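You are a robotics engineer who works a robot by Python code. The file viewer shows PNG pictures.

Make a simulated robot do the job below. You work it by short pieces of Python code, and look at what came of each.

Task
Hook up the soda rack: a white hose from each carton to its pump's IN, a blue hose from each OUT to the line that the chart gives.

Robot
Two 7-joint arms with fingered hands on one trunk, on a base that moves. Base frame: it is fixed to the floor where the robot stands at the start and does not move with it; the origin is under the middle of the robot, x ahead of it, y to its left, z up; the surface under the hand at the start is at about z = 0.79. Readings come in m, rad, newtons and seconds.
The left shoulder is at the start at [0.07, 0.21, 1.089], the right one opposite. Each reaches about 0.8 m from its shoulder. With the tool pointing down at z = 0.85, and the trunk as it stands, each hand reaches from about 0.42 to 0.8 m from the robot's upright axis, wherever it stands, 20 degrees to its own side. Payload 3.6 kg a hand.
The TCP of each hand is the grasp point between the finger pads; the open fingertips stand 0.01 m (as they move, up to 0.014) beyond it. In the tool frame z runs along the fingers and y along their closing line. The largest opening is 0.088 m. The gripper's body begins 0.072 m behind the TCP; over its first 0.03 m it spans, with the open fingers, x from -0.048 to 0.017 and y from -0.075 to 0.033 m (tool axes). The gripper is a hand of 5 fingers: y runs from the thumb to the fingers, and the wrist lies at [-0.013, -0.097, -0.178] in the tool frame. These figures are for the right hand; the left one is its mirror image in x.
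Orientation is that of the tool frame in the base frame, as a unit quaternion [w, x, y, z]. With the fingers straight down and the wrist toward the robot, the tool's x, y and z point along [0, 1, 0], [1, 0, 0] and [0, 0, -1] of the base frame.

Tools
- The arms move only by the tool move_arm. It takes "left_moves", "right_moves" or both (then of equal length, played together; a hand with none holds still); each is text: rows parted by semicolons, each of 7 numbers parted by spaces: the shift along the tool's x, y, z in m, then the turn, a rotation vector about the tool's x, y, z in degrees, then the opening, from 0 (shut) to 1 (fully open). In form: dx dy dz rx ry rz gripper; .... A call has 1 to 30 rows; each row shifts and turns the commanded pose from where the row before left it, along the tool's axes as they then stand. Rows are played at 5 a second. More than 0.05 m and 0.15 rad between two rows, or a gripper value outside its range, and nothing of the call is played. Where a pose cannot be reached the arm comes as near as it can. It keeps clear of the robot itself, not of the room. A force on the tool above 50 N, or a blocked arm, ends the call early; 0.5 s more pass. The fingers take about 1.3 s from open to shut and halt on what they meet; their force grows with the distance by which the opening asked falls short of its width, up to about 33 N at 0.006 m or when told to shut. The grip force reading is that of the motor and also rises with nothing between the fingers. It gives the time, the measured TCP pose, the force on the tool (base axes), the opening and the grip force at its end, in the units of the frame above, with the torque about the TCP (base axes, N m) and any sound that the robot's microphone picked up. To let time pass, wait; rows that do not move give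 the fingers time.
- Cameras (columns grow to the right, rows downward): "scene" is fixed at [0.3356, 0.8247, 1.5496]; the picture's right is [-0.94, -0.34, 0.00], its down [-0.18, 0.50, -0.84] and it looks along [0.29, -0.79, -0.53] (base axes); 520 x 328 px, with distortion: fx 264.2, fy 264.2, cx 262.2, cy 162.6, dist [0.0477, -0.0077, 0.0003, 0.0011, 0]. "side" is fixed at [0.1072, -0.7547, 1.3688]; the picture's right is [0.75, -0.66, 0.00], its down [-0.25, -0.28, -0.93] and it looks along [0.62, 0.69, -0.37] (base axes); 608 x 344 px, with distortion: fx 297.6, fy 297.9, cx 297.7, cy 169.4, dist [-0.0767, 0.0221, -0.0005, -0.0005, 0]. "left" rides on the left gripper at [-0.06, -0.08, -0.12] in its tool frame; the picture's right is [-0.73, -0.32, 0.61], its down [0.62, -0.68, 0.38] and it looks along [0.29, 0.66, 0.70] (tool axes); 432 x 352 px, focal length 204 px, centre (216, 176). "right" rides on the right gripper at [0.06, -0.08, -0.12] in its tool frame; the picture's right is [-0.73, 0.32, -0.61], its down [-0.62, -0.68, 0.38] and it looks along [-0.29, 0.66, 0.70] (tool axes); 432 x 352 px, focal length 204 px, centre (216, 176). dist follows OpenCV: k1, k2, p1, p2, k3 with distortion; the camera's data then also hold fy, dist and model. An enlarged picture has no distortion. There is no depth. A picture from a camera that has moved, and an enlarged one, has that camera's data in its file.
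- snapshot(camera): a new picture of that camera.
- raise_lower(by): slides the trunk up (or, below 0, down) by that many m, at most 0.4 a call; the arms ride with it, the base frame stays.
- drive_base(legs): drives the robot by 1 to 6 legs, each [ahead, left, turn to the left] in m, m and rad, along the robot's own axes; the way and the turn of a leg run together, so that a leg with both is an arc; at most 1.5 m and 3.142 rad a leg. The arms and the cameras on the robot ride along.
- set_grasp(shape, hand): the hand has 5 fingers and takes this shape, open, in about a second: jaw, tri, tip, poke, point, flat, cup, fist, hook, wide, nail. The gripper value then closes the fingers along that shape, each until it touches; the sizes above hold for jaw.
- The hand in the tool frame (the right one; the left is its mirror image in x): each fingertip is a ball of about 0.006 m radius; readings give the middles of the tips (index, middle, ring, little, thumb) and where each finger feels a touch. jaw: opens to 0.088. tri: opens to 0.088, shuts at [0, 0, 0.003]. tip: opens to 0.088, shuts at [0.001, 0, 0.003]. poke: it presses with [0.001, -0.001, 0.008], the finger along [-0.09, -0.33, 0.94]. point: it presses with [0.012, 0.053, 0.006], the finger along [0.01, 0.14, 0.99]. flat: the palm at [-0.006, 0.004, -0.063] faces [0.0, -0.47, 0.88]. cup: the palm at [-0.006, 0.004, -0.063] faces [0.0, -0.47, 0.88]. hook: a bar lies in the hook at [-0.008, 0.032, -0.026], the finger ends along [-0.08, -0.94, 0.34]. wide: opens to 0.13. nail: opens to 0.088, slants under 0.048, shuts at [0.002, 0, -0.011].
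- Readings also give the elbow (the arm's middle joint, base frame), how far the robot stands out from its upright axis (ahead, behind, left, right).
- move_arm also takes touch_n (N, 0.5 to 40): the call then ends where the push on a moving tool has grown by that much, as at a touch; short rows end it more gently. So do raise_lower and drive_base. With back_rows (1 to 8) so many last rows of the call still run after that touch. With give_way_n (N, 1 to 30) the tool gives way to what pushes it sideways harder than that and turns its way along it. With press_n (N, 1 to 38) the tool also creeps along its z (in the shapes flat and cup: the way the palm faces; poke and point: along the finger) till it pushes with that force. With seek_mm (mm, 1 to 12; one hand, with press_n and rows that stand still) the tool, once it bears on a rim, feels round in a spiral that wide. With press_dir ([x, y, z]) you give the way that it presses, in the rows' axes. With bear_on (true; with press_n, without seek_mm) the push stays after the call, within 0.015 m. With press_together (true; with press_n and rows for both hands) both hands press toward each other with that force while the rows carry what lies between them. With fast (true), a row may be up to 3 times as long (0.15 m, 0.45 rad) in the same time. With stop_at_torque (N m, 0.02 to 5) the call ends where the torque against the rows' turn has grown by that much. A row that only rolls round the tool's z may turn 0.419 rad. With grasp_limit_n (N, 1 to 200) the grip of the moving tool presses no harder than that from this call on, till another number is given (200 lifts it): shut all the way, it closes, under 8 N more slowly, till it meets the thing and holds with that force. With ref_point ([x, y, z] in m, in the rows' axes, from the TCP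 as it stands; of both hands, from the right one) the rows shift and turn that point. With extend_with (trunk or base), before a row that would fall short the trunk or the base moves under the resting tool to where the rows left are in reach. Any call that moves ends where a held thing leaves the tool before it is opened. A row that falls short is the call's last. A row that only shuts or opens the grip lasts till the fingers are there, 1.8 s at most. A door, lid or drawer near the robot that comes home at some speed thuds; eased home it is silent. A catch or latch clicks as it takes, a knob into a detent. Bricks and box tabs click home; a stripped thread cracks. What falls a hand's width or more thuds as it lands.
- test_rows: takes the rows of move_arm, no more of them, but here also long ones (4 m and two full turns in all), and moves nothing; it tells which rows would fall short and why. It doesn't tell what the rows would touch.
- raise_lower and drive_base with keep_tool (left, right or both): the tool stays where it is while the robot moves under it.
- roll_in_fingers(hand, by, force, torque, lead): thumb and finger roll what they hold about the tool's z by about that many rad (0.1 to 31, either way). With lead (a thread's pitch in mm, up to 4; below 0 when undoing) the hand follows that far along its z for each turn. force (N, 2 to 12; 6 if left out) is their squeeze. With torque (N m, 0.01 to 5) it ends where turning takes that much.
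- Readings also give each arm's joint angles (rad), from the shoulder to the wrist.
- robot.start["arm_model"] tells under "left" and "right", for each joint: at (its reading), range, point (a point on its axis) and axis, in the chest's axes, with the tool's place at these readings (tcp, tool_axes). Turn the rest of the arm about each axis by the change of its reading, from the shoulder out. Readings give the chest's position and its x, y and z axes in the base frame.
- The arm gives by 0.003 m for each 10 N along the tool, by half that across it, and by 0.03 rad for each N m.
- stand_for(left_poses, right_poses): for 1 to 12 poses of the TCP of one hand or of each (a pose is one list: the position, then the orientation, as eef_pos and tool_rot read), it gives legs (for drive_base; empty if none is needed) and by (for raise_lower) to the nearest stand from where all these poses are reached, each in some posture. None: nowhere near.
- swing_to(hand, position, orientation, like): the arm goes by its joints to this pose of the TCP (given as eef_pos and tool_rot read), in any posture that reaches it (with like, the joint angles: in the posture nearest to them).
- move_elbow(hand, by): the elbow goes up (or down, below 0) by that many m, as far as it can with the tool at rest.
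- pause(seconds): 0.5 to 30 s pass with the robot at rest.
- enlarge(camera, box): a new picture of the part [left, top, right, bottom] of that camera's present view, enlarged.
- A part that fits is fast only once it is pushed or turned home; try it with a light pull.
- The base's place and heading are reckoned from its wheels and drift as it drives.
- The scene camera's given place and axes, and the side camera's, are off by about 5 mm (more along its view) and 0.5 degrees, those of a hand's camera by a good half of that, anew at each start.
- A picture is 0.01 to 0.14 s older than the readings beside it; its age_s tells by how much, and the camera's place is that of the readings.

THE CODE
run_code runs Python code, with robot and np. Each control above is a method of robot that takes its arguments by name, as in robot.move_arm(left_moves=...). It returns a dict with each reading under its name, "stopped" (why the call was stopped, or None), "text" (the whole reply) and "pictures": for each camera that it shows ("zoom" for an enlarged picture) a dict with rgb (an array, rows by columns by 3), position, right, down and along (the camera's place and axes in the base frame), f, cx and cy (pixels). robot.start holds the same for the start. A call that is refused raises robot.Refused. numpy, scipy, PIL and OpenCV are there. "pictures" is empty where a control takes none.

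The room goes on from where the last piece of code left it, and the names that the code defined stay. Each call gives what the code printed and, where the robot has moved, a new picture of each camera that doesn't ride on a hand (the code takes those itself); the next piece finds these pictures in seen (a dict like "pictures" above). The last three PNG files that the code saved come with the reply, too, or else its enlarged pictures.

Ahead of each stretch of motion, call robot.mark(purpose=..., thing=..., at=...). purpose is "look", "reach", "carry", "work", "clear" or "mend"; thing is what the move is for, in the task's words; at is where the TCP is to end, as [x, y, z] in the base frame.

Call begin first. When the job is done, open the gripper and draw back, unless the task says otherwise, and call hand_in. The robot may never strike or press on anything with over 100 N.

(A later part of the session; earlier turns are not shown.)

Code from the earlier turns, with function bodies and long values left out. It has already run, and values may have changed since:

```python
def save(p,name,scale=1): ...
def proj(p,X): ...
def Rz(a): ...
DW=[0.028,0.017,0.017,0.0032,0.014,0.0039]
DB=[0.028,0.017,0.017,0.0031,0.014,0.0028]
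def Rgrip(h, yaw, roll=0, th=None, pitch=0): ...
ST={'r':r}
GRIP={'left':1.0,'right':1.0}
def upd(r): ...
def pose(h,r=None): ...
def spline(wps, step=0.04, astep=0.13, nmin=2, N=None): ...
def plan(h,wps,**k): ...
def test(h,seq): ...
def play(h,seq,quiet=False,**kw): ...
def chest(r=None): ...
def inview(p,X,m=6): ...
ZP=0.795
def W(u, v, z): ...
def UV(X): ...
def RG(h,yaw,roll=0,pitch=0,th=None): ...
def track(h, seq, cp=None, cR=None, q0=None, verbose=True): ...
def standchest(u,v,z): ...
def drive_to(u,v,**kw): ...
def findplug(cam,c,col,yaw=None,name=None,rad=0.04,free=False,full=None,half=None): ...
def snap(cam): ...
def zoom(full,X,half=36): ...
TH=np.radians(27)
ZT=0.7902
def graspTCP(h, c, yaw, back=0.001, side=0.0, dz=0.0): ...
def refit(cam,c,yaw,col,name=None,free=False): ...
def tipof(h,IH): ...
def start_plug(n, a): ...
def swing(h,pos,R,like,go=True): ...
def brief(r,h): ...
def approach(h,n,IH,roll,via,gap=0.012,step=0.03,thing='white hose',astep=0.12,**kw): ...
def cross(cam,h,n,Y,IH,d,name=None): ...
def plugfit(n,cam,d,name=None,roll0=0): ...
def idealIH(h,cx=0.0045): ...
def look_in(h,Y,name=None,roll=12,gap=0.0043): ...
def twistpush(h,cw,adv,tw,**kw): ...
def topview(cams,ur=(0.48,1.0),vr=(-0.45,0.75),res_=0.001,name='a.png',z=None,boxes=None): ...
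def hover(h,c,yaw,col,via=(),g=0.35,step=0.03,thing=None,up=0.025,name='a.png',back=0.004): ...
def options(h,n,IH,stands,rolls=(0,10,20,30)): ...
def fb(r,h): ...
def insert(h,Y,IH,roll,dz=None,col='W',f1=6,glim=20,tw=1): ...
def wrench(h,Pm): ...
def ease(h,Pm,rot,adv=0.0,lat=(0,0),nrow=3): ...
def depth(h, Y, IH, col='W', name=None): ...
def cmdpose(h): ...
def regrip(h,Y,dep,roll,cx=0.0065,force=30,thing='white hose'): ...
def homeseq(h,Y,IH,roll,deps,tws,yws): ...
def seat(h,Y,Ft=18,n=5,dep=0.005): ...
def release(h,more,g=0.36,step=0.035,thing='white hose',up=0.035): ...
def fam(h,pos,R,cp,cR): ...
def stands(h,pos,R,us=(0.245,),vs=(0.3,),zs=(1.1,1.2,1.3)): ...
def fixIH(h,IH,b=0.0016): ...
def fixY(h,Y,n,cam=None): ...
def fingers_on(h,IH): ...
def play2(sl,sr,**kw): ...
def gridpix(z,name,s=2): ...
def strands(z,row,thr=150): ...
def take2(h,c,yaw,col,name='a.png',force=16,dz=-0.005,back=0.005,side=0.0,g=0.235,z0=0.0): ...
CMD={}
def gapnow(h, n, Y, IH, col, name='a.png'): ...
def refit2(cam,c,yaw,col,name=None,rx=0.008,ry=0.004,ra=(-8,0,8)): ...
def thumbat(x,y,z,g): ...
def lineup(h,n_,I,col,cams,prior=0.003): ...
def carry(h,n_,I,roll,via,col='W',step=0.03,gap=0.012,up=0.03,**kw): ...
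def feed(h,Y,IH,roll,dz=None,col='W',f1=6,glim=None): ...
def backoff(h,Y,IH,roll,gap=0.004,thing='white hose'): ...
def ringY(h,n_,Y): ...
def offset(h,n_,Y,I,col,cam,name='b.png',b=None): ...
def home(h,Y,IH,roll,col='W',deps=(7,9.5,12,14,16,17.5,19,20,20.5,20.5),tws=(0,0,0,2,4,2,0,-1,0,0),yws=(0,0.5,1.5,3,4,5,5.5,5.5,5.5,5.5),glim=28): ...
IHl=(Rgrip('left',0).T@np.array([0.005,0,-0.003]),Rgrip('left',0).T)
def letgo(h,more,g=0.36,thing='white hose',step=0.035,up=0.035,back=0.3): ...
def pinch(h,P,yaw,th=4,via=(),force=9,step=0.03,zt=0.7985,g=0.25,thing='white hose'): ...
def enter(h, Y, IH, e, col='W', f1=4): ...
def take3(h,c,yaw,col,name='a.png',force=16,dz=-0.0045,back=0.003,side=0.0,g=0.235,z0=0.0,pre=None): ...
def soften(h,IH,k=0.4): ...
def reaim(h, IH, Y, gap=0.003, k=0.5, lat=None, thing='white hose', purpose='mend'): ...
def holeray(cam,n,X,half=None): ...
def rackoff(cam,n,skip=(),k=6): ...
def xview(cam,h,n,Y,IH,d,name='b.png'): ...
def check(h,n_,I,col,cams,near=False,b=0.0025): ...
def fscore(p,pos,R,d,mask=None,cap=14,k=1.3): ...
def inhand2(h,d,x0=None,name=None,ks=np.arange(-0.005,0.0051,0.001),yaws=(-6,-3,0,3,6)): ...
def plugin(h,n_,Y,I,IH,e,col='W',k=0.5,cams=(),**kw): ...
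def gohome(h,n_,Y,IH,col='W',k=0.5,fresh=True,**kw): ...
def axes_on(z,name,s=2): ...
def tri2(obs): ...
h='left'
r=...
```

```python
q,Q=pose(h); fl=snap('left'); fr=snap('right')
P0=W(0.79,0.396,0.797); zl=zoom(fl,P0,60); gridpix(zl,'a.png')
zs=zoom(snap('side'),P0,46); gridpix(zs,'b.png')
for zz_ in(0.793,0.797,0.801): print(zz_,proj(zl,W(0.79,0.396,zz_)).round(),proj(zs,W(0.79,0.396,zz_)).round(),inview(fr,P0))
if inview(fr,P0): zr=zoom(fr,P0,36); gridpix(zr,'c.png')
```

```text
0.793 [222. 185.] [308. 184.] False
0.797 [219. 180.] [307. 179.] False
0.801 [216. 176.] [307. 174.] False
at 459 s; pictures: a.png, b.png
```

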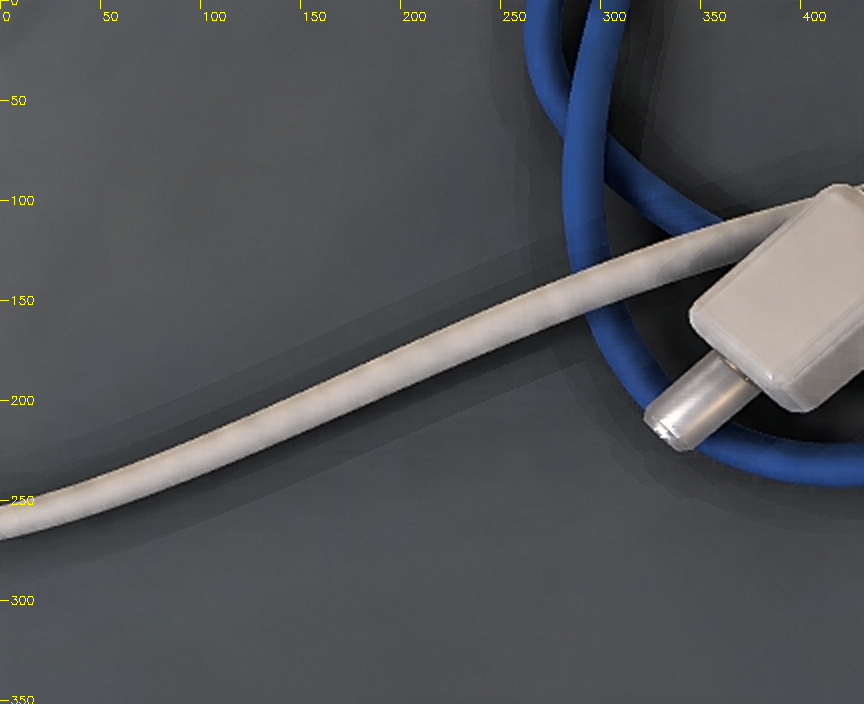

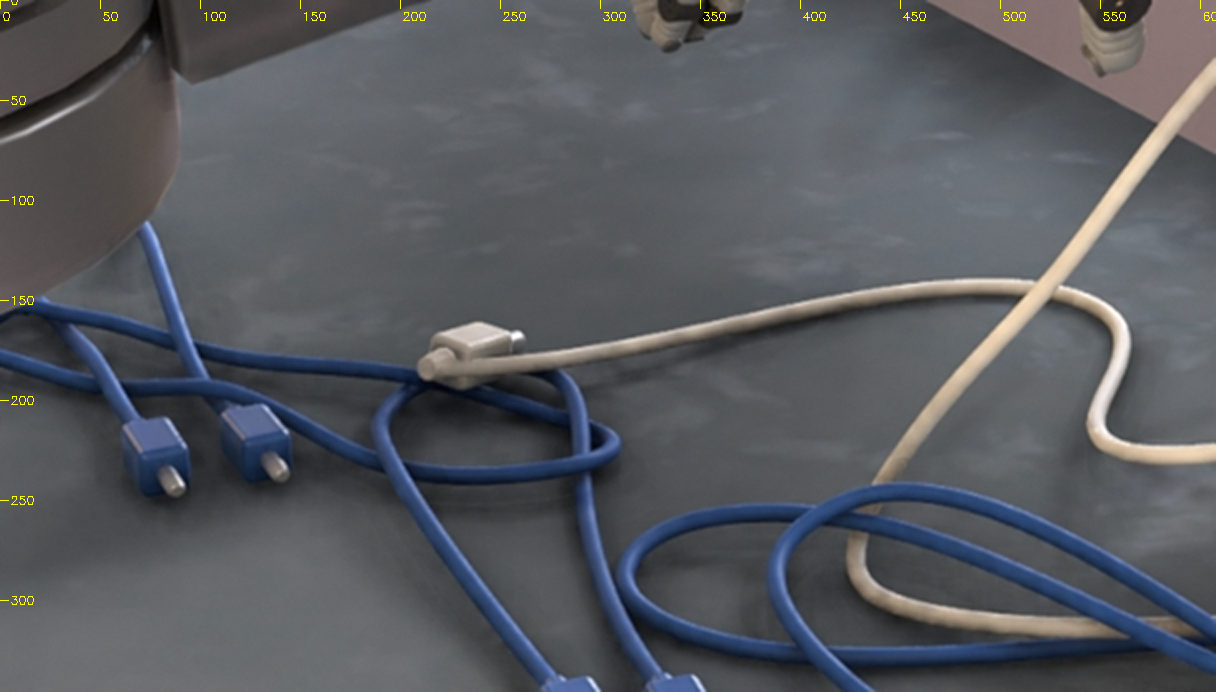

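```python
r=pinch(h,W(0.792,0.398,0),-170,th=3,force=14,zt=0.8005,g=0.27,step=0.025); robot.mark(purpose='mend',thing='white hose',at=W(0.868,0.545,0.818).round(3).tolist())
save(zoom(snap(h),pose(h)[0],50),'b.png',1.5)
if r and r['left_grip_force']>8:
    p,R=pose(h); t6=np.radians(4)
    seq=[(CMD[h],R,0)]+spline([(p+[0,0,0.003],R,0),(W(0.815,0.41,0.88),RG(h,-165,th=t6),0),(W(0.835,0.46,0.92),RG(h,-150,th=t6),0),(W(0.85,0.505,0.87),RG(h,-135,th=t6),0),(W(0.862,0.54,0.818),RG(h,-128,th=t6),0)],step=0.022); track(h,seq); t=test(h,seq); print(t[:200])
    if t.startswith('every'): r=play(h,seq)
topview(['left'],ur=(0.7,1.0),vr=(0.3,0.65),res_=0.0005,name='a.png',z=ZT+0.006)
```

```text
margins [46, 49, 52, 55, 54, 51, 49, 48, 47, 47, 47, 47, 47] max step 0.05 end [ 1.13  0.61 -1.64  1.1   2.13 -0.82 -1.28]
l t462.8 at [0.7907 0.3966 0.7993] F [0.2 0.3 0.3] w 0.006 gf 14.6 q [ 1.1   0.62 -1.6   1.12  2.08 -0.82 -1.26] chest z 1.224 
   off aim [-1.5 -1.2 -1.2] [-0.04 -0.12 -0.18]
[[-0.0076, 0.0075, 0.0025], [0.0074, 0.007, 0.0018], [0.0206, -0.0051, -0.0536], [0.0312, -0.0047, -0.0585], [-0.0013, -0.0071, 0.0001]]
margins [49, 49, 51, 50, 49, 48, 50, 52, 56, 58, 56, 54, 50, 46, 42, 39] max step 0.08 end [ 1.17  0.75 -1.65  0.97  2.09 -0.6  -0.79]
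every row is in reach
left fingertips at the last pose, as now bent (base frame): [[0.931, 0.395, 0.814], [0.942, 0.405, 0.813], [0.947, 0.425, 0.869], [0.954, 0.433, 0.873], [0.926, 0.409, 0.816]]
l t466.7 at [0.8616 0.5408 0.8154] F [-0.4 -0.1  0. ] w 0.0052 gf 13.8 q [ 1.16  0.76 -1.63  0.98  2.07 -0.61 -0.79] chest z 1.221 
   off aim [-0.3  0.8 -2.6] [-0.3   0.07 -0.18]
at 467 s; pictures: scene, side, b.png, a.png
```

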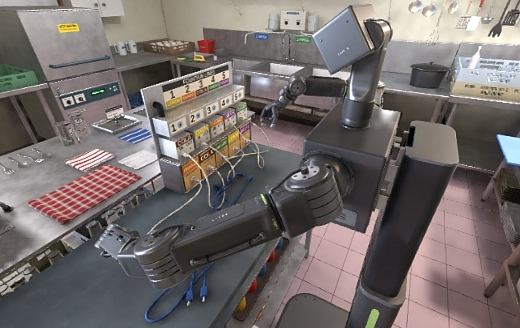

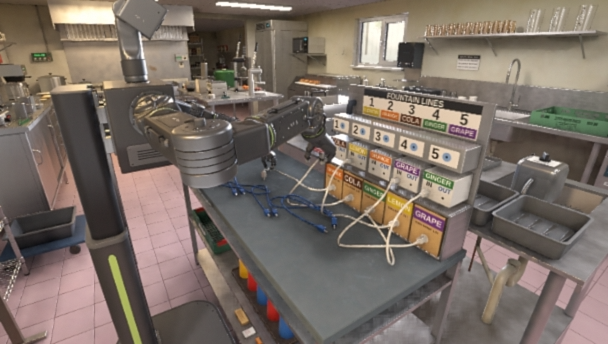

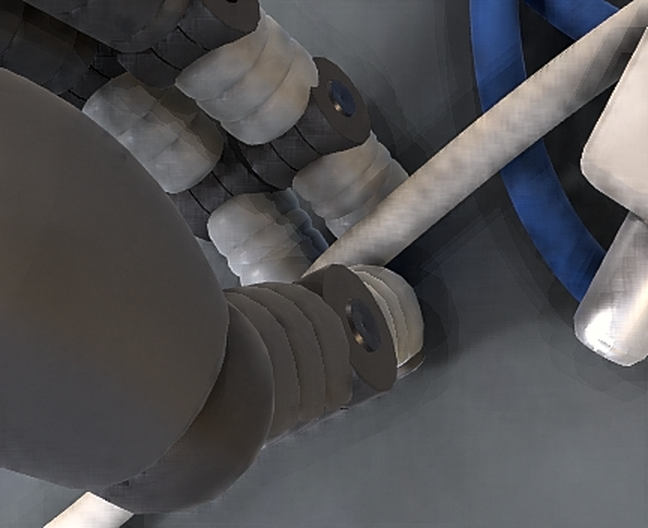

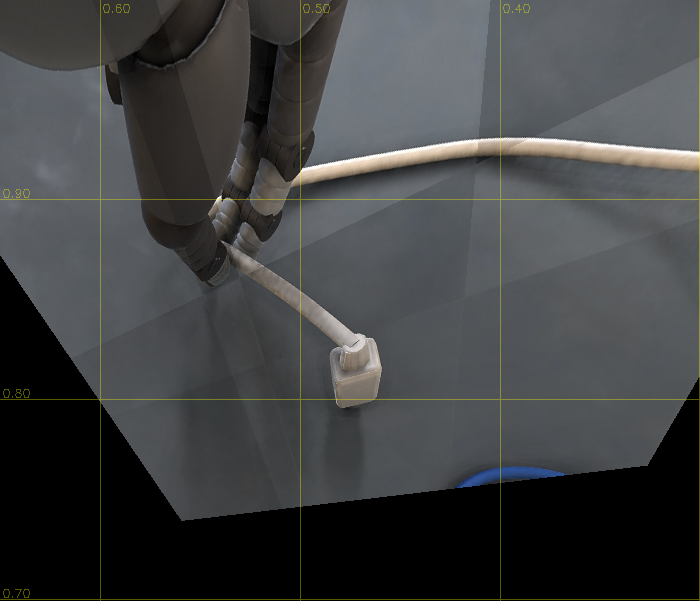

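```python
save(zoom(snap('side'),W(0.82,0.49,0.82),46),'a.png',2); save(zoom(snap('left'),W(0.82,0.49,0.82),70),'b.png',1.5)
```

```text
at 467 s; pictures: a.png, b.png
```

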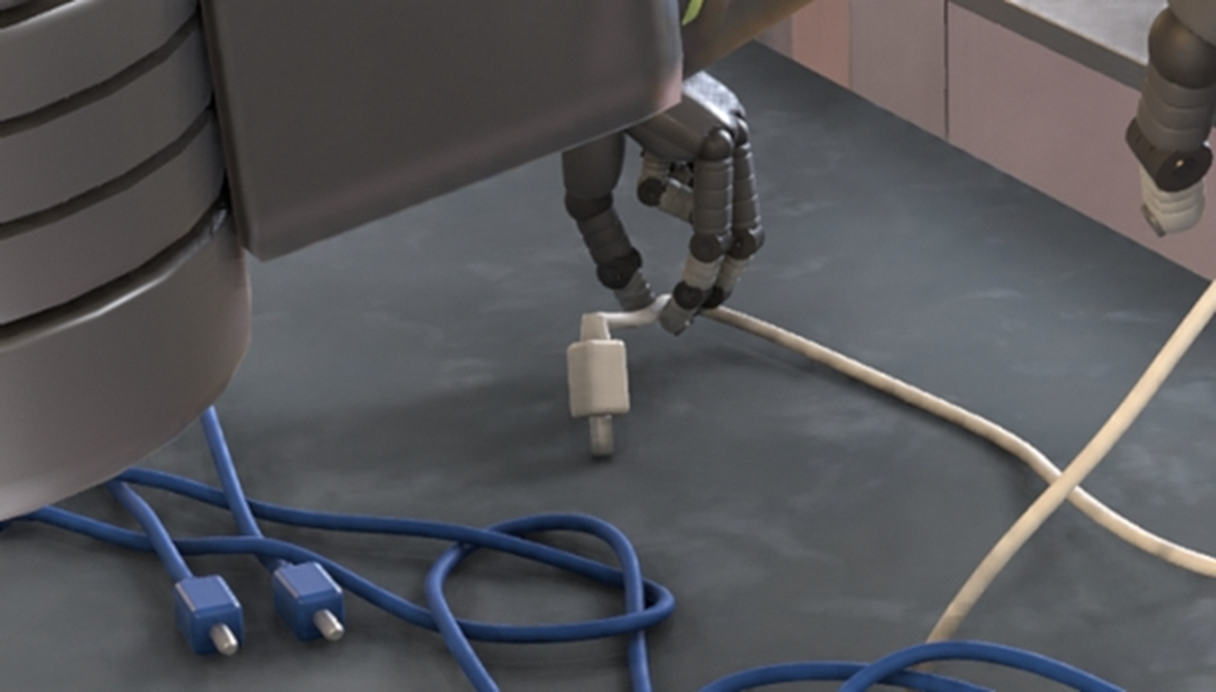

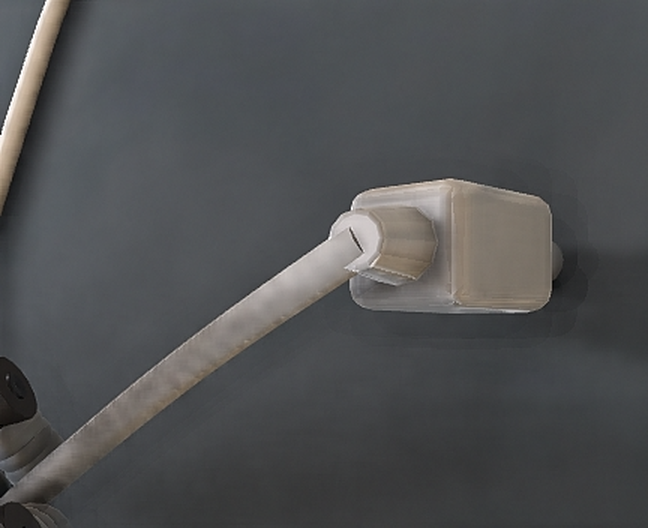

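```python
import inspect
topview(['scene','left'],ur=(0.5,1.0),vr=(-0.1,0.8),res_=0.001,name='a.png')
save(snap('left'),'b.png',2); save(zoom(snap('scene'),W(0.8,0.45,0.82),90),'c.png',1.5)
```

```text
at 467 s; pictures: a.png, b.png, c.png
```

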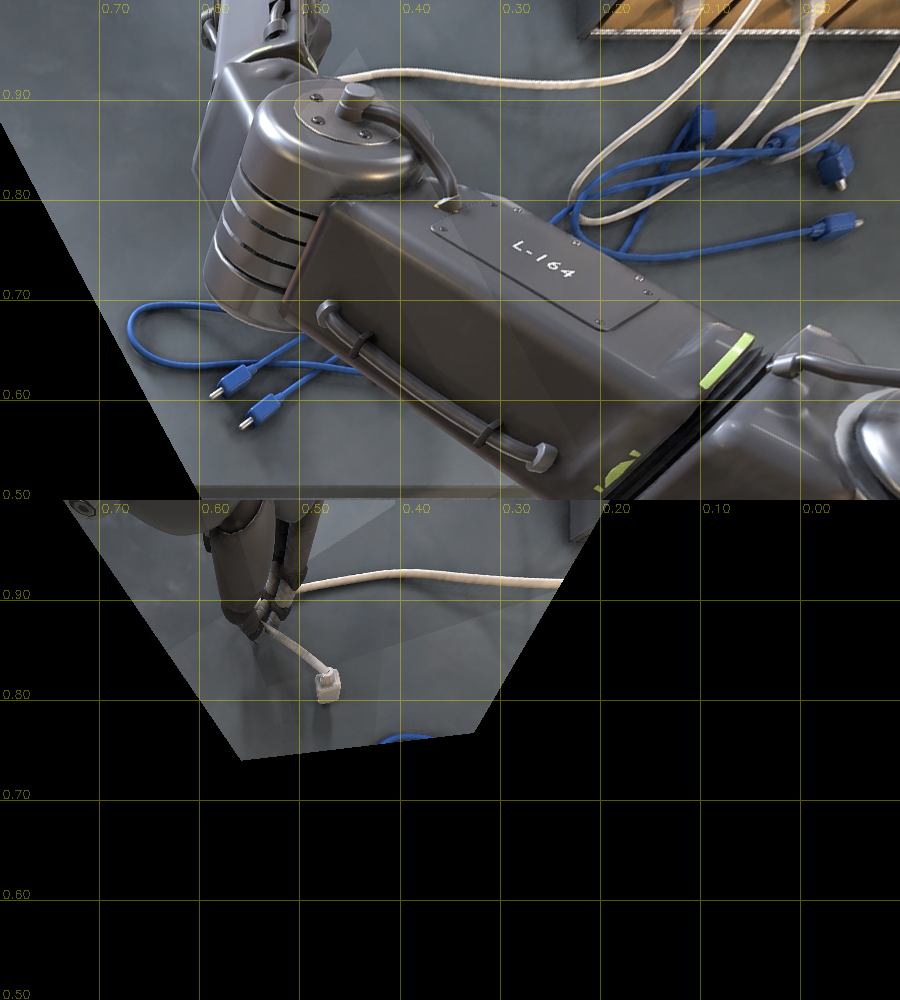

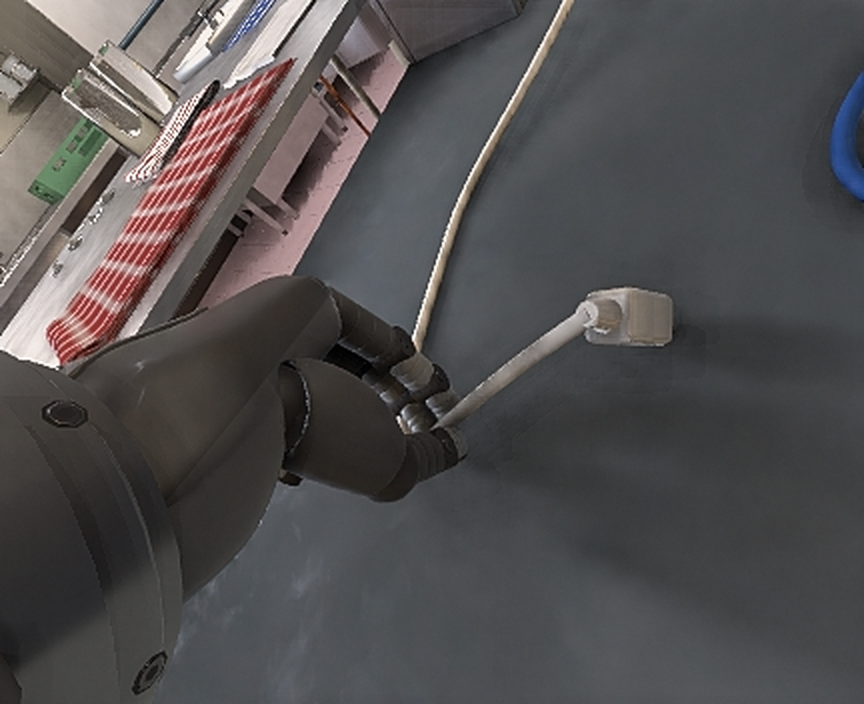

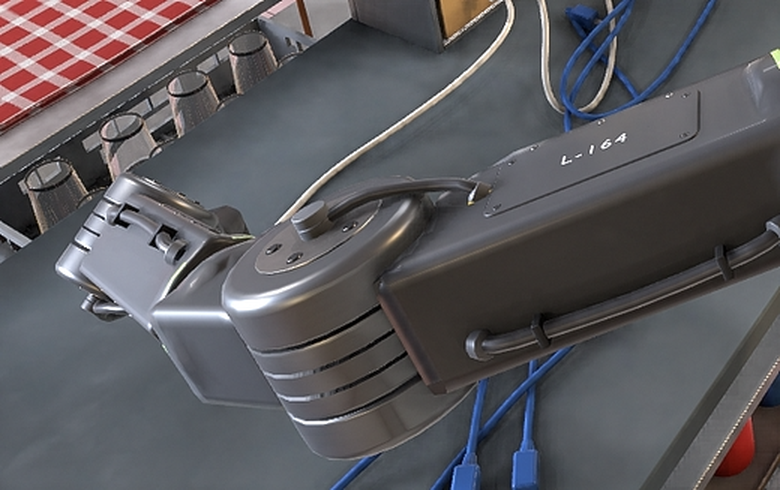

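```python
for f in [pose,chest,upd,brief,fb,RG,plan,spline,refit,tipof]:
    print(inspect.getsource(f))
print(DW,DB,TH)
p,R=pose('left'); print(UV(p),R.round(2), ST['r']['left_fingertips'], GRIP)
print(ST['r']['text'])
save(zoom(snap('side'),W(0.82,0.49,0.82),40),'a.png',1.5)
save(zoom(snap('left'),W(0.82,0.49,0.82),70),'b.png',1.2)
```

```text
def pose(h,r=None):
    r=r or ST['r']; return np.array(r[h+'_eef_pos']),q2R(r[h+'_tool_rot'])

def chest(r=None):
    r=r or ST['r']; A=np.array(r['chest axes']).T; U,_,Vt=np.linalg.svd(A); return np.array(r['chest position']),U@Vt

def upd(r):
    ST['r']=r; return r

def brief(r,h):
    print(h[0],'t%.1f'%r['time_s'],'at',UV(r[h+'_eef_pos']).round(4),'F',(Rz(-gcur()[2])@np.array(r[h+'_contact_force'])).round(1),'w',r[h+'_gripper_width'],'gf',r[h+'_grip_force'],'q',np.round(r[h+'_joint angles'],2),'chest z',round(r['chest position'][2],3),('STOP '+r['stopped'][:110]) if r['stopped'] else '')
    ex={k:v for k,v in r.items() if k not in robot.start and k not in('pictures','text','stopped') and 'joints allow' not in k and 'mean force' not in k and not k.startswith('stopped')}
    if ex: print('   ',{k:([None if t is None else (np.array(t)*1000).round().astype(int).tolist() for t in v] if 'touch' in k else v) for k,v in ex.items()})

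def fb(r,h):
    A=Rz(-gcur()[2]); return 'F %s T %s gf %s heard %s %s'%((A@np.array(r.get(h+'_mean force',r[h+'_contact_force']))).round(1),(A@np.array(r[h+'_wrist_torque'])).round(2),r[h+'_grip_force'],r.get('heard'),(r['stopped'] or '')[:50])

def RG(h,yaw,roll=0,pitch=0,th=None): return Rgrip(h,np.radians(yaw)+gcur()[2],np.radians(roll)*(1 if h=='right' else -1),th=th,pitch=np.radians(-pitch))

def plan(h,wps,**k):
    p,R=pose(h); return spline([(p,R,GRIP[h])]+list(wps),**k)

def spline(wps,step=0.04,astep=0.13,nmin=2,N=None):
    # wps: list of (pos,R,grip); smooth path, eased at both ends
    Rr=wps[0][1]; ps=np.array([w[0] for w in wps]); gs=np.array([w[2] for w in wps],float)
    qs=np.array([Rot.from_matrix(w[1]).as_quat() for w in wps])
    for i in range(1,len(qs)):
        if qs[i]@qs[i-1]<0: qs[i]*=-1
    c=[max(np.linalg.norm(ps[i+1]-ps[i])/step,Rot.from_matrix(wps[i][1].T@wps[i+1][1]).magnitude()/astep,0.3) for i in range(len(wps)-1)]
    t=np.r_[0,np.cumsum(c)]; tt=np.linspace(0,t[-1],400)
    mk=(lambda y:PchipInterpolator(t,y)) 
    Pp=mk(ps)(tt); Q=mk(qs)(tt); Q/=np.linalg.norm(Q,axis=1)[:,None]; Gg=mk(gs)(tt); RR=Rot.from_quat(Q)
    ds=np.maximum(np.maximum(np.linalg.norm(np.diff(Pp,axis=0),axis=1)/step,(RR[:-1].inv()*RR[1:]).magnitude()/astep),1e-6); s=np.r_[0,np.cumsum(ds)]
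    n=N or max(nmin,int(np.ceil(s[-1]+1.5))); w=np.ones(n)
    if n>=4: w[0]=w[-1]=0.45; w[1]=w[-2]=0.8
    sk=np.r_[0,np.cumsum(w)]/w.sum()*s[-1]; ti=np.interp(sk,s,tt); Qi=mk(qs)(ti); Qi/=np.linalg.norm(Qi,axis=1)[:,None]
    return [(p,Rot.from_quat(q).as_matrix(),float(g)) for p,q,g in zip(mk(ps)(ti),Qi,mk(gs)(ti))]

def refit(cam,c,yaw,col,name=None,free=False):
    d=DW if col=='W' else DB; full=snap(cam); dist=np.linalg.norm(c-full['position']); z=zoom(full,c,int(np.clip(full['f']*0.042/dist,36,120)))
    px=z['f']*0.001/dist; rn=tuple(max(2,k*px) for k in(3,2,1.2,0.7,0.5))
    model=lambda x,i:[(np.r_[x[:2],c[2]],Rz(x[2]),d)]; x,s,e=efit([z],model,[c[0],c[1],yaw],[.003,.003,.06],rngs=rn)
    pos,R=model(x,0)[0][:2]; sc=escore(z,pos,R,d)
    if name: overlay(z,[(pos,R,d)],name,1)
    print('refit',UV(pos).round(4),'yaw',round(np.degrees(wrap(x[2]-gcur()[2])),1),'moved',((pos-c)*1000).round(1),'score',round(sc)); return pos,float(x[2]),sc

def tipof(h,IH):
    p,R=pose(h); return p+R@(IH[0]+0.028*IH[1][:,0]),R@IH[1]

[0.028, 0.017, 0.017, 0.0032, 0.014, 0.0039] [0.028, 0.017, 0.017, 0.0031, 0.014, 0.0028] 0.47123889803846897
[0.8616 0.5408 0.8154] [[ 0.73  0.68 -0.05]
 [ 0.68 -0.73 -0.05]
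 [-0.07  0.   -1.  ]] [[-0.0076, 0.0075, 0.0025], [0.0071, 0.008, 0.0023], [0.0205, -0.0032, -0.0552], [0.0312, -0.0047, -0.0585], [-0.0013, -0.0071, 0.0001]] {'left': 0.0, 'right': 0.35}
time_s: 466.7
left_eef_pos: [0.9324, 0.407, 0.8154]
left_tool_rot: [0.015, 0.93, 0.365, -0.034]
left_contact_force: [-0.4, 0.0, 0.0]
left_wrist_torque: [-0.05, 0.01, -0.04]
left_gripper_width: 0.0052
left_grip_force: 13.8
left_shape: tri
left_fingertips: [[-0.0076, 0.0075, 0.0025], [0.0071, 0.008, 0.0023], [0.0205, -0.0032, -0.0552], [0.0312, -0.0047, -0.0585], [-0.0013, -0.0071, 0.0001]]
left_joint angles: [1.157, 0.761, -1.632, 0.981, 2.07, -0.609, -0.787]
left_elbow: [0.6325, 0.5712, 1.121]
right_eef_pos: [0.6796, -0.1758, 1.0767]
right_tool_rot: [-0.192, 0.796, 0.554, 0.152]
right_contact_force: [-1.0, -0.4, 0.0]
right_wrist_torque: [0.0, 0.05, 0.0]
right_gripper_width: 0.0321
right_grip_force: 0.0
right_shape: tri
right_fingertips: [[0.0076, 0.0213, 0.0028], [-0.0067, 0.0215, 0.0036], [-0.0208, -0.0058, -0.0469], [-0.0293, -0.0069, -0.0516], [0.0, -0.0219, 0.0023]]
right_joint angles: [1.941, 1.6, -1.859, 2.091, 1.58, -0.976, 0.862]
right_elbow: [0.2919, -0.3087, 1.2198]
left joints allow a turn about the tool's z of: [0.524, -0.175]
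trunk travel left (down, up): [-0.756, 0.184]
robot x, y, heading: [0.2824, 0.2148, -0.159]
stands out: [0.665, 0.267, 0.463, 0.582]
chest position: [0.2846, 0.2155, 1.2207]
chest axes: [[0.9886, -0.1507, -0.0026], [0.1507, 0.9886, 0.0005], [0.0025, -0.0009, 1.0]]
at 467 s; pictures: a.png, b.png
```

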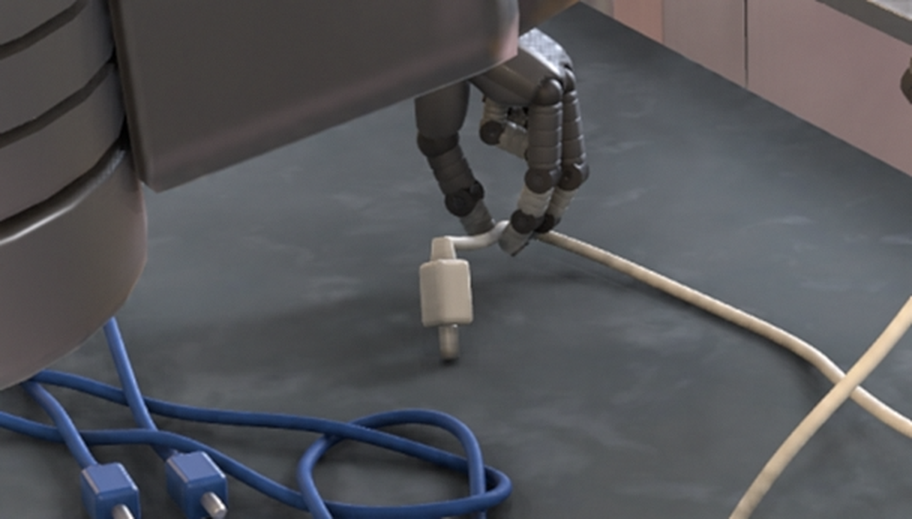

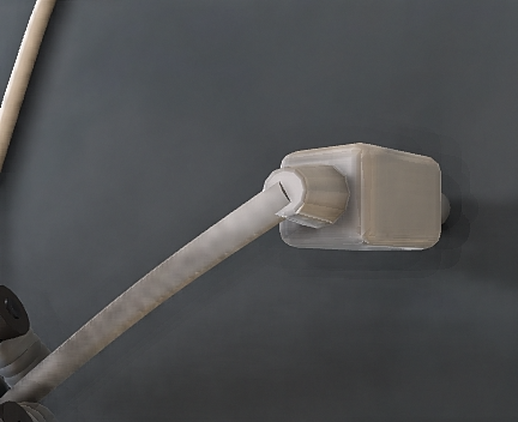

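```python
h='left'; p,R=pose(h)
R1=RG(h,-125,-2,th=np.radians(0)); p1=W(0.897,0.572,0.803)
seq=spline([(p,R,0),(W(0.882,0.558,0.808),R1,0),(p1,R1,0)],step=0.012,astep=0.1)
print(test(h,seq)[:200])
robot.mark(purpose='mend',thing='white hose',at=p1.round(3).tolist())
r=play(h,seq,touch_n=6)
save(zoom(snap('side'),W(0.84,0.50,0.81),40),'a.png',1.2)
save(snap('left'),'b.png',2)
```

```text
every row is in reach
left fingertips at the last pose, as now bent (base frame): [[0.972, 0.421, 0.802], [0.982, 0.43, 0.802], [0.982, 0.45, 0.86], [0.988, 0.458, 0.864], [0.966, 0.435, 0.803]]
l t469.5 at [0.8959 0.5695 0.8054] F [ 0.8 -1.5  0.5] w 0.0052 gf 13.6 q [ 1.1   0.64 -1.52  0.69  2.11 -0.62 -0.96] chest z 1.221 
   off aim [-1.4 -2.3  2.4] [ 0.06 -0.12  0.27]
at 469 s; pictures: scene, side, a.png, b.png
```

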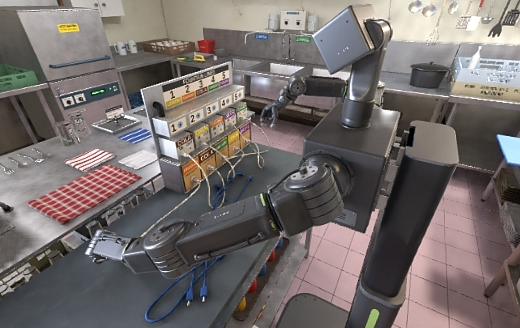

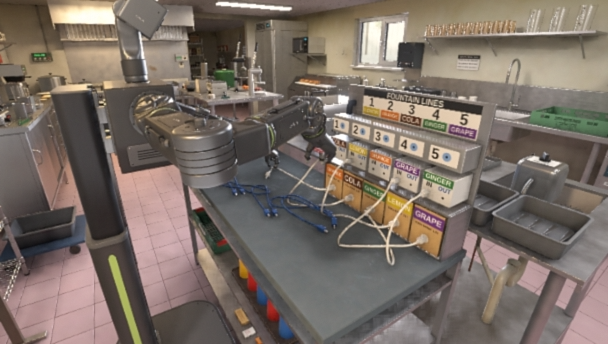

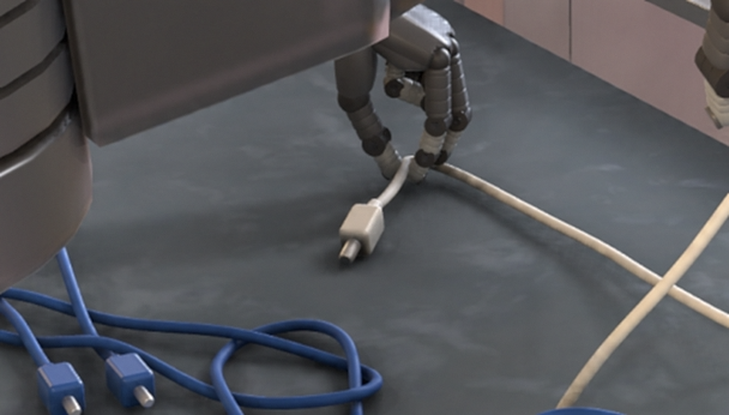

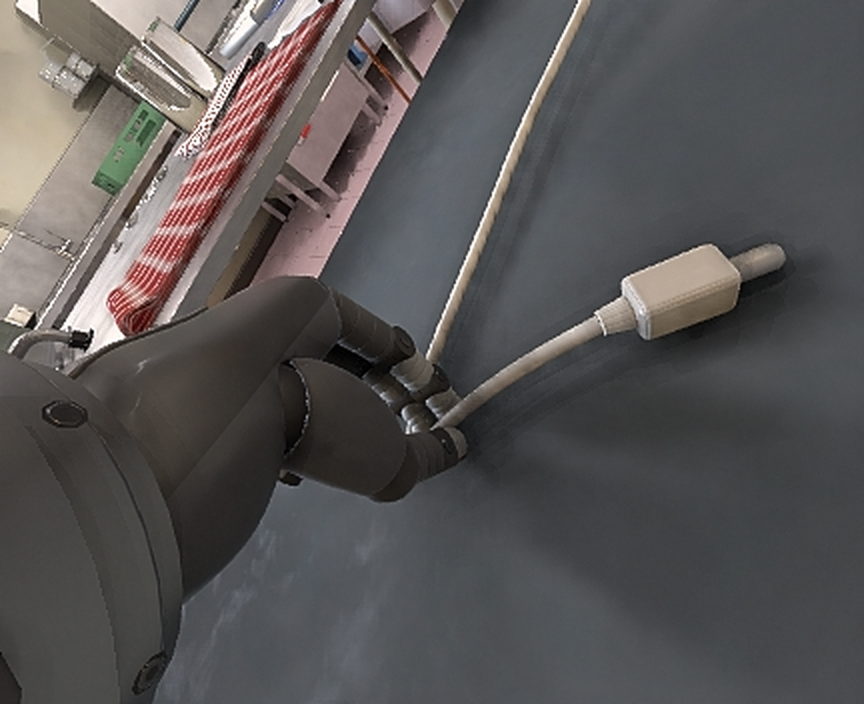

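```python
c,yaw=findplug('left',W(0.83,0.49,ZP),'W',name='a.png',free=True)
h='left'; p,R=pose(h); p1=W(0.889,0.559,0.8005)
R2=RG(h,-125,-2,th=np.radians(18)); p2=W(0.86,0.535,0.85)
seq=[(p,R,0),((p+p1)/2,R,0),(p1,R,0),(p1,R,0.2)]+spline([(p1,R,0.2),(p1+[0,0,0.025],R,0.27),(p2,R2,0.35)],step=0.02,astep=0.1)[1:]
print(test(h,seq)[:100])
robot.mark(purpose='clear',thing='white hose',at=p2.round(3).tolist())
r=play(h,seq)
save(snap('left'),'b.png',2)
save(zoom(snap('side'),W(0.84,0.50,0.81),40),'c.png',1.0)
```

```text
plug W left [0.833  0.5019 0.803 ] yaw -136.1 moved [ 4.8 11.3  4.3] score 67 roll,pitch [-1.6 14.4] score 70
every row is in reach
left fingertips at the last pose, as now bent (base frame): [[0.93, 0.392, 0.8
l t472.2 at [0.8611 0.5357 0.8499] F [ 0.9 -0.1  0.3] w 0.0288 gf 0.2 q [ 1.16  0.76 -1.53  0.87  2.27 -0.82 -0.83] chest z 1.219 
   off aim [ 1.2  0.6 -0.1] [ 0.11 -0.23  0.05]
at 472 s; pictures: scene, side, a.png, b.png, c.png
```

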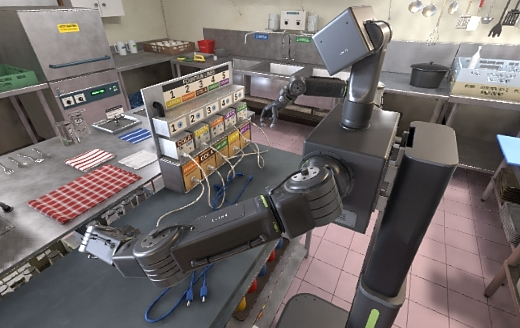

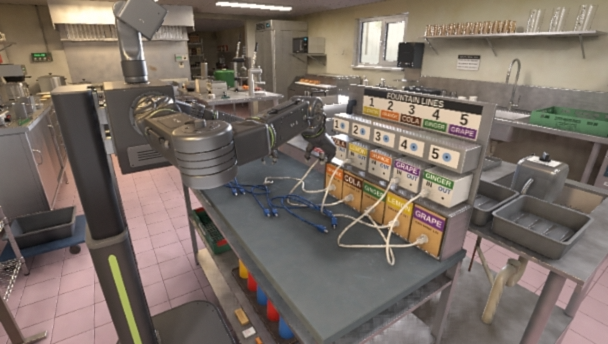

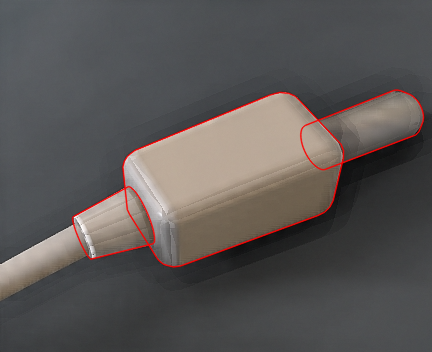

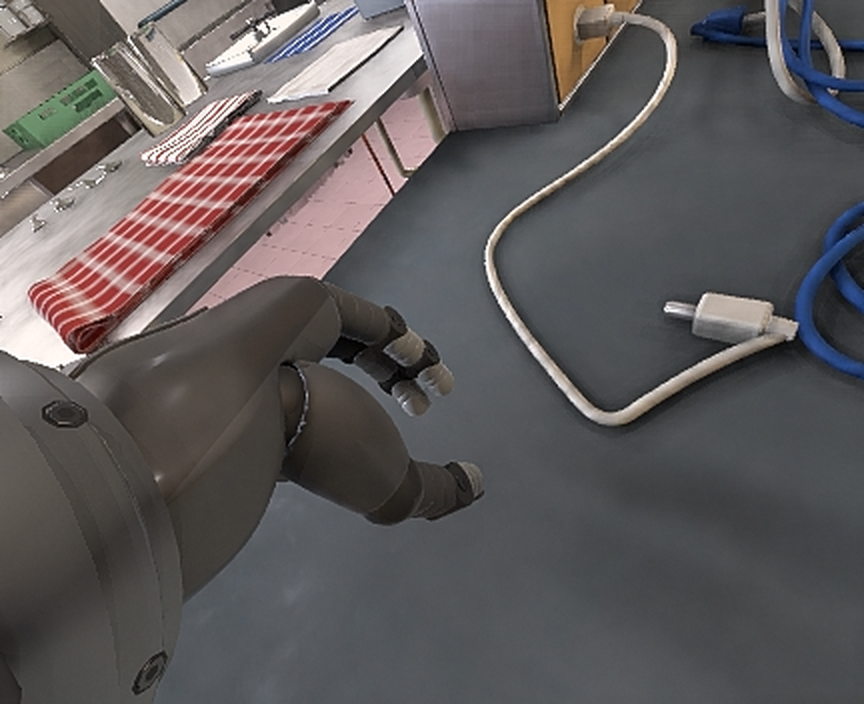

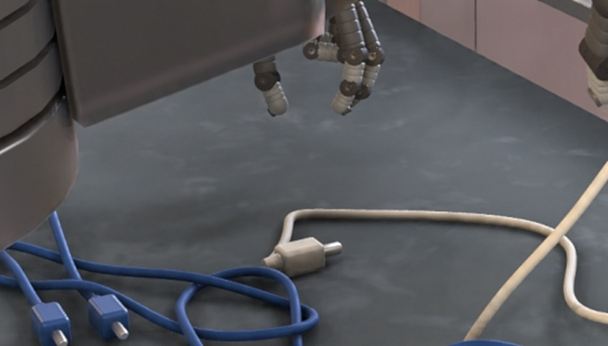

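```python
topview(['left','side'],ur=(0.68,1.0),vr=(0.1,0.6),res_=0.0006,name='a.png')
c,yaw=findplug('left',W(0.80,0.43,ZP),'W',name='b.png',free=True,rad=0.05)
```

```text
plug W left [0.7869 0.4156 0.8002] yaw -1.4 moved [-15.2 -12.2   1.5] score 67 roll,pitch [3.  0.8] score 67
at 472 s; pictures: a.png, b.png
```

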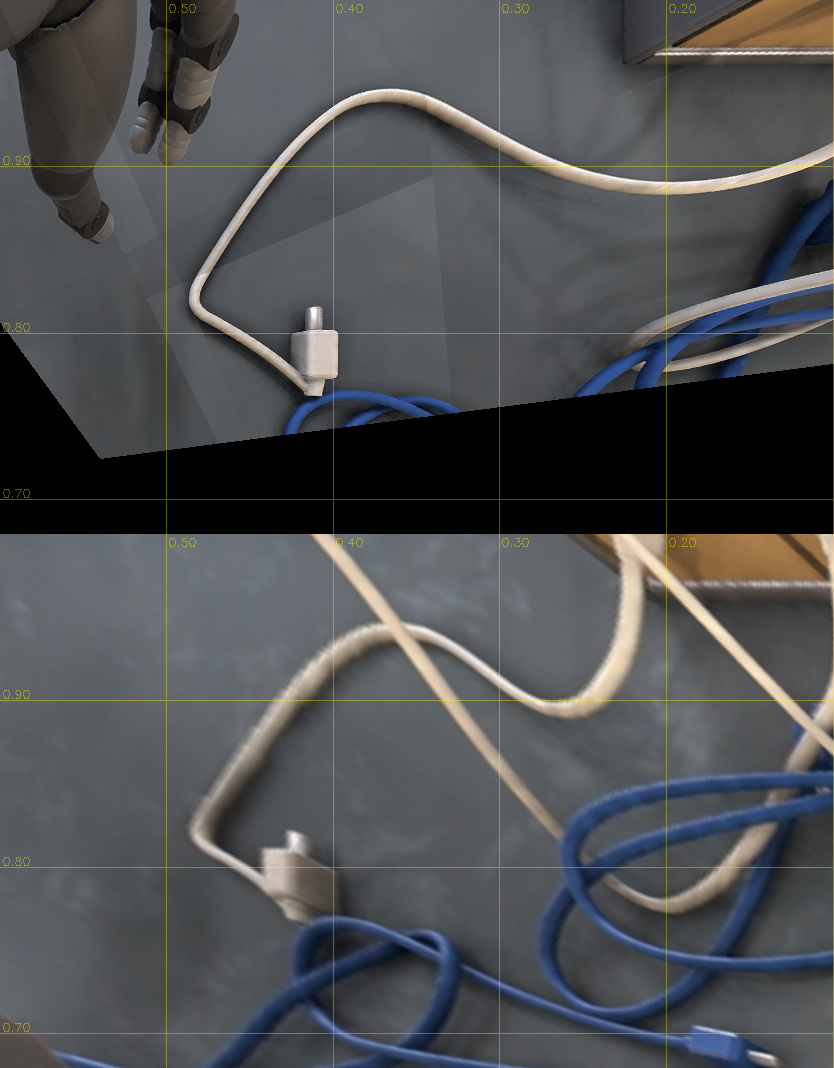

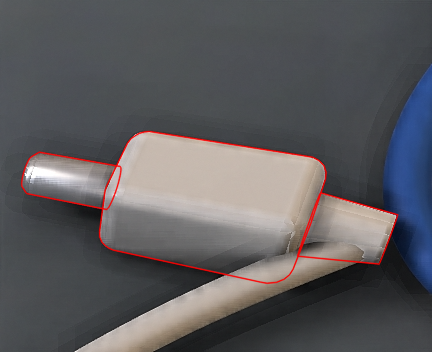

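```python
c,yaw,_=refit('left',np.r_[c[:2],ZP],yaw,'W'); WB2=(c.copy(),yaw)
def standchest2(u,v,z,hd=0):
    cp,cR=standchest(u,v,z); return cp,Rz(np.radians(hd))@cR
pg,Rg=graspTCP('right',c,yaw,back=0.001)
for hd in (0,15,30,-20):
  for z in (1.05,1.15,1.25):
    print('hd',hd,'z',z,{v:round(min(fam('right',pg+[0,0,dz],Rg,*standchest2(0.245,v,z,hd)) for dz in (0,0.05)),2) for v in (0.5,0.6,0.65,0.7,0.75,0.8)})
pg,Rg=graspTCP('left',c,yaw,back=0.001); stands('left',pg,Rg,vs=(0.25,0.15,0.1,0.05,0.0),zs=(1.05,1.15,1.25))
save(snap('side'),'a.png',2); save(snap('scene'),'b.png',2)
```

```text
refit [0.7871 0.4143 0.7987] yaw -0.6 moved [-0.  -1.3  0. ] score 68
hd 0 z 1.05 {0.5: -0.11, 0.6: -0.08, 0.65: -0.1, 0.7: -0.06, 0.75: 0.0, 0.8: 0.05}
hd 0 z 1.15 {0.5: -0.13, 0.6: 0.05, 0.65: 0.01, 0.7: -0.04, 0.75: -0.01, 0.8: 0.07}
hd 0 z 1.25 {0.5: -0.12, 0.6: 0.08, 0.65: 0.06, 0.7: 0.01, 0.75: 0.01, 0.8: 0.1}
hd 15 z 1.05 {0.5: -0.0, 0.6: -0.08, 0.65: -0.11, 0.7: -0.17, 0.75: -0.2, 0.8: -0.24}
hd 15 z 1.15 {0.5: 0.02, 0.6: -0.04, 0.65: -0.06, 0.7: -0.07, 0.75: -0.06, 0.8: 0.0}
hd 15 z 1.25 {0.5: 0.03, 0.6: 0.02, 0.65: 0.03, 0.7: 0.06, 0.75: -0.0, 0.8: 0.07}
hd 30 z 1.05 {0.5: -0.14, 0.6: -0.31, 0.65: -0.52, 0.7: -0.21, 0.75: -0.01, 0.8: 0.11}
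hd 30 z 1.15 {0.5: -0.09, 0.6: -0.17, 0.65: -0.25, 0.7: -0.2, 0.75: -0.04, 0.8: 0.08}
hd 30 z 1.25 {0.5: -0.02, 0.6: -0.03, 0.65: -0.02, 0.7: 0.02, 0.75: -0.07, 0.8: -0.05}
hd -20 z 1.05 {0.5: -5, 0.6: -0.27, 0.65: 0.01, 0.7: 0.08, 0.75: 0.14, 0.8: 0.21}
hd -20 z 1.15 {0.5: -5, 0.6: -5, 0.65: 0.01, 0.7: 0.06, 0.75: 0.12, 0.8: 0.19}
hd -20 z 1.25 {0.5: -5, 0.6: -5, 0.65: -0.0, 0.7: 0.09, 0.75: 0.15, 0.8: 0.23}
u 0.245 z 1.05 {0.25: -0.1, 0.15: -0.07, 0.1: -0.02, 0.05: 0.03, 0.0: 0.04}
u 0.245 z 1.15 {0.25: 0.05, 0.15: -0.04, 0.1: -0.04, 0.05: 0.04, 0.0: 0.14}
u 0.245 z 1.25 {0.25: 0.07, 0.15: 0.02, 0.1: -0.01, 0.05: 0.06, 0.0: 0.16}
at 472 s; pictures: a.png, b.png
```

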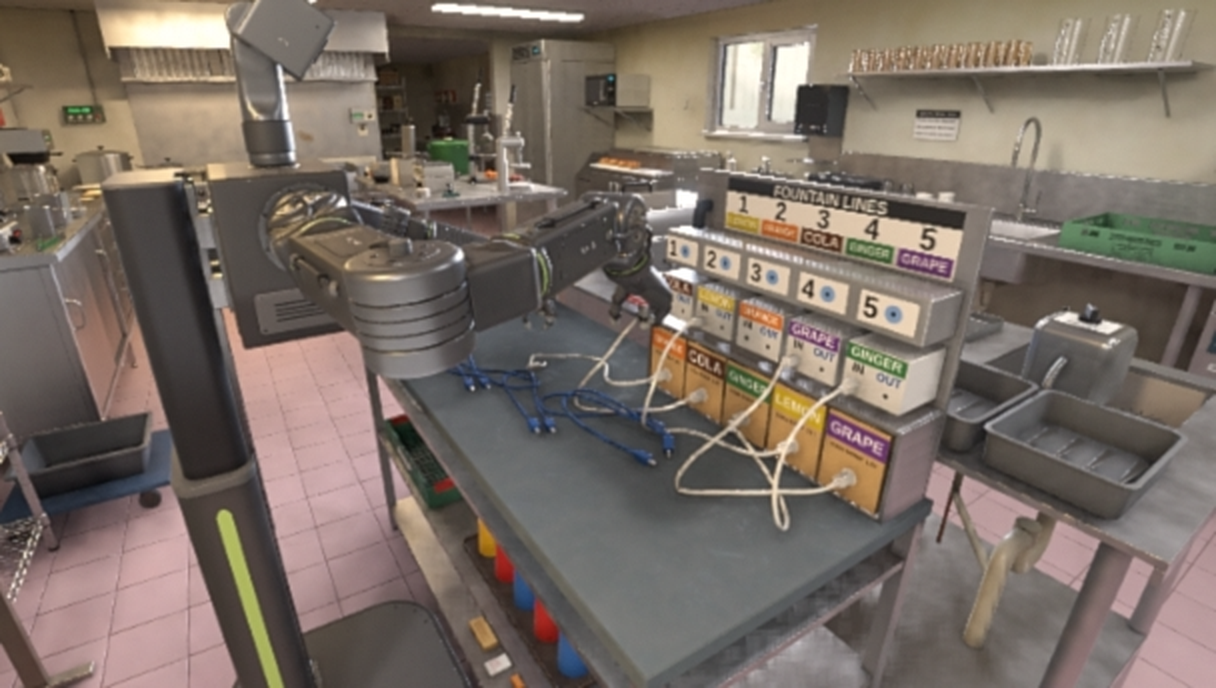

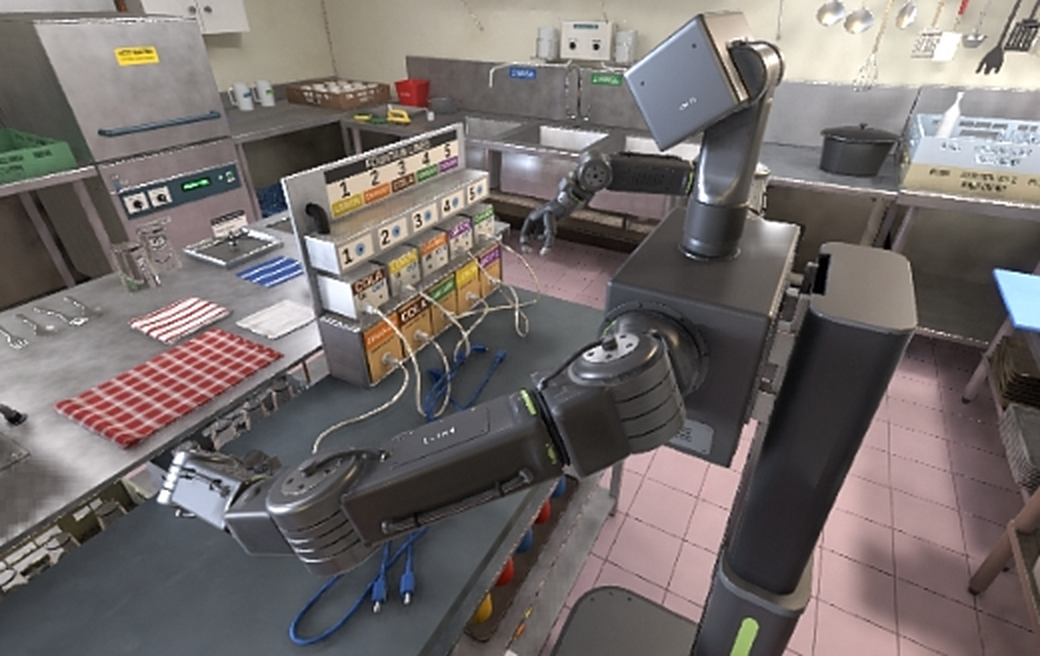

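```python
c,yaw=WB2
pg,Rg=graspTCP('right',c,yaw,back=0.001)
for u in (0.2,0.245,0.28):
    for z in (1.22,1.28,1.34): print(u,z,{v:round(min(fam('right',pg+[0,0,dz],Rg,*standchest(u,v,z)) for dz in (0,0.03)),2) for v in (0.54,0.57,0.6,0.63)})
cp,cR=chest()
for (u,v,z) in [(0.245,0.59,1.22),(0.245,0.59,1.3)]:
    cp2,cR2=standchest(u,v,z); p,R=pose('right'); p2=cp2+cR2@cR.T@(p-cp); R2=cR2@cR.T@R
    seq=spline([(p2,R2,0.35),(W(0.76,0.38,0.95),RG('right',20),0.35),(pg+[0,0,0.025],Rg,0.35),(pg,Rg,0.3)],step=0.03)
    track('right',seq,cp2,cR2)
IHr0=(Rgrip('right',0).T@np.array([0.002,0,-0.002]),Rgrip('right',0).T)
options('right','I3',IHr0,[(0.245,0.15,1.25),(0.245,0.2,1.25),(0.245,0.25,1.25),(0.245,0.3,1.25),(0.245,0.2,1.3),(0.245,0.25,1.3)])
```

```text
0.2 1.22 {0.54: -0.1, 0.57: -0.07, 0.6: -0.03, 0.63: -0.04}
0.2 1.28 {0.54: -0.05, 0.57: -0.04, 0.6: -0.02, 0.63: -0.0}
0.2 1.34 {0.54: -5, 0.57: -5, 0.6: 0.08, 0.63: 0.11}
0.245 1.22 {0.54: 0.02, 0.57: 0.09, 0.6: 0.08, 0.63: 0.06}
0.245 1.28 {0.54: 0.01, 0.57: 0.07, 0.6: 0.07, 0.63: 0.06}
0.245 1.34 {0.54: -0.07, 0.57: 0.01, 0.6: 0.05, 0.63: 0.06}
0.28 1.22 {0.54: -0.0, 0.57: 0.04, 0.6: 0.04, 0.63: 0.03}
0.28 1.28 {0.54: -0.0, 0.57: 0.07, 0.6: 0.08, 0.63: 0.08}
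0.28 1.34 {0.54: 0.01, 0.57: 0.1, 0.6: 0.11, 0.63: 0.12}
margins [39, 33, 26, 17, 4, -13, -14, -7, -5, -3, -1, -1, 0, 2, 4] max step 1.66 end [ 0.21 -0.32 -0.06  1.48 -1.01 -1.37  1.85]
margins [39, 33, 27, 23, 21, 14, 7, 4, 2, -4, -9, -12, -13, -12, -9, -6] max step 1.13 end [ 0.99  0.3  -1.86  1.18  0.51 -1.48  3.06]
(0.245, 0.15, 1.25) {0: [0.15, 0.15], 10: [0.22, 0.25], 20: [0.27, 0.29], 30: [0.33, 0.31]}
(0.245, 0.2, 1.25) {0: [0.18, 0.24], 10: [0.26, 0.29], 20: [0.34, 0.3], 30: [0.42, 0.3]}
(0.245, 0.25, 1.25) {0: [0.2, 0.27], 10: [0.28, 0.29], 20: [0.38, 0.29], 30: [0.45, 0.27]}
(0.245, 0.3, 1.25) {0: [0.25, 0.26], 10: [0.33, 0.26], 20: [0.39, 0.24], 30: [0.47, 0.19]}
(0.245, 0.2, 1.3) {0: [0.2, 0.15], 10: [0.26, 0.21], 20: [0.33, 0.23], 30: [0.42, 0.23]}
(0.245, 0.25, 1.3) {0: [0.25, 0.18], 10: [0.33, 0.21], 20: [0.41, 0.21], 30: [0.49, 0.19]}
at 472 s; pictures: none, as the robot has not moved
```

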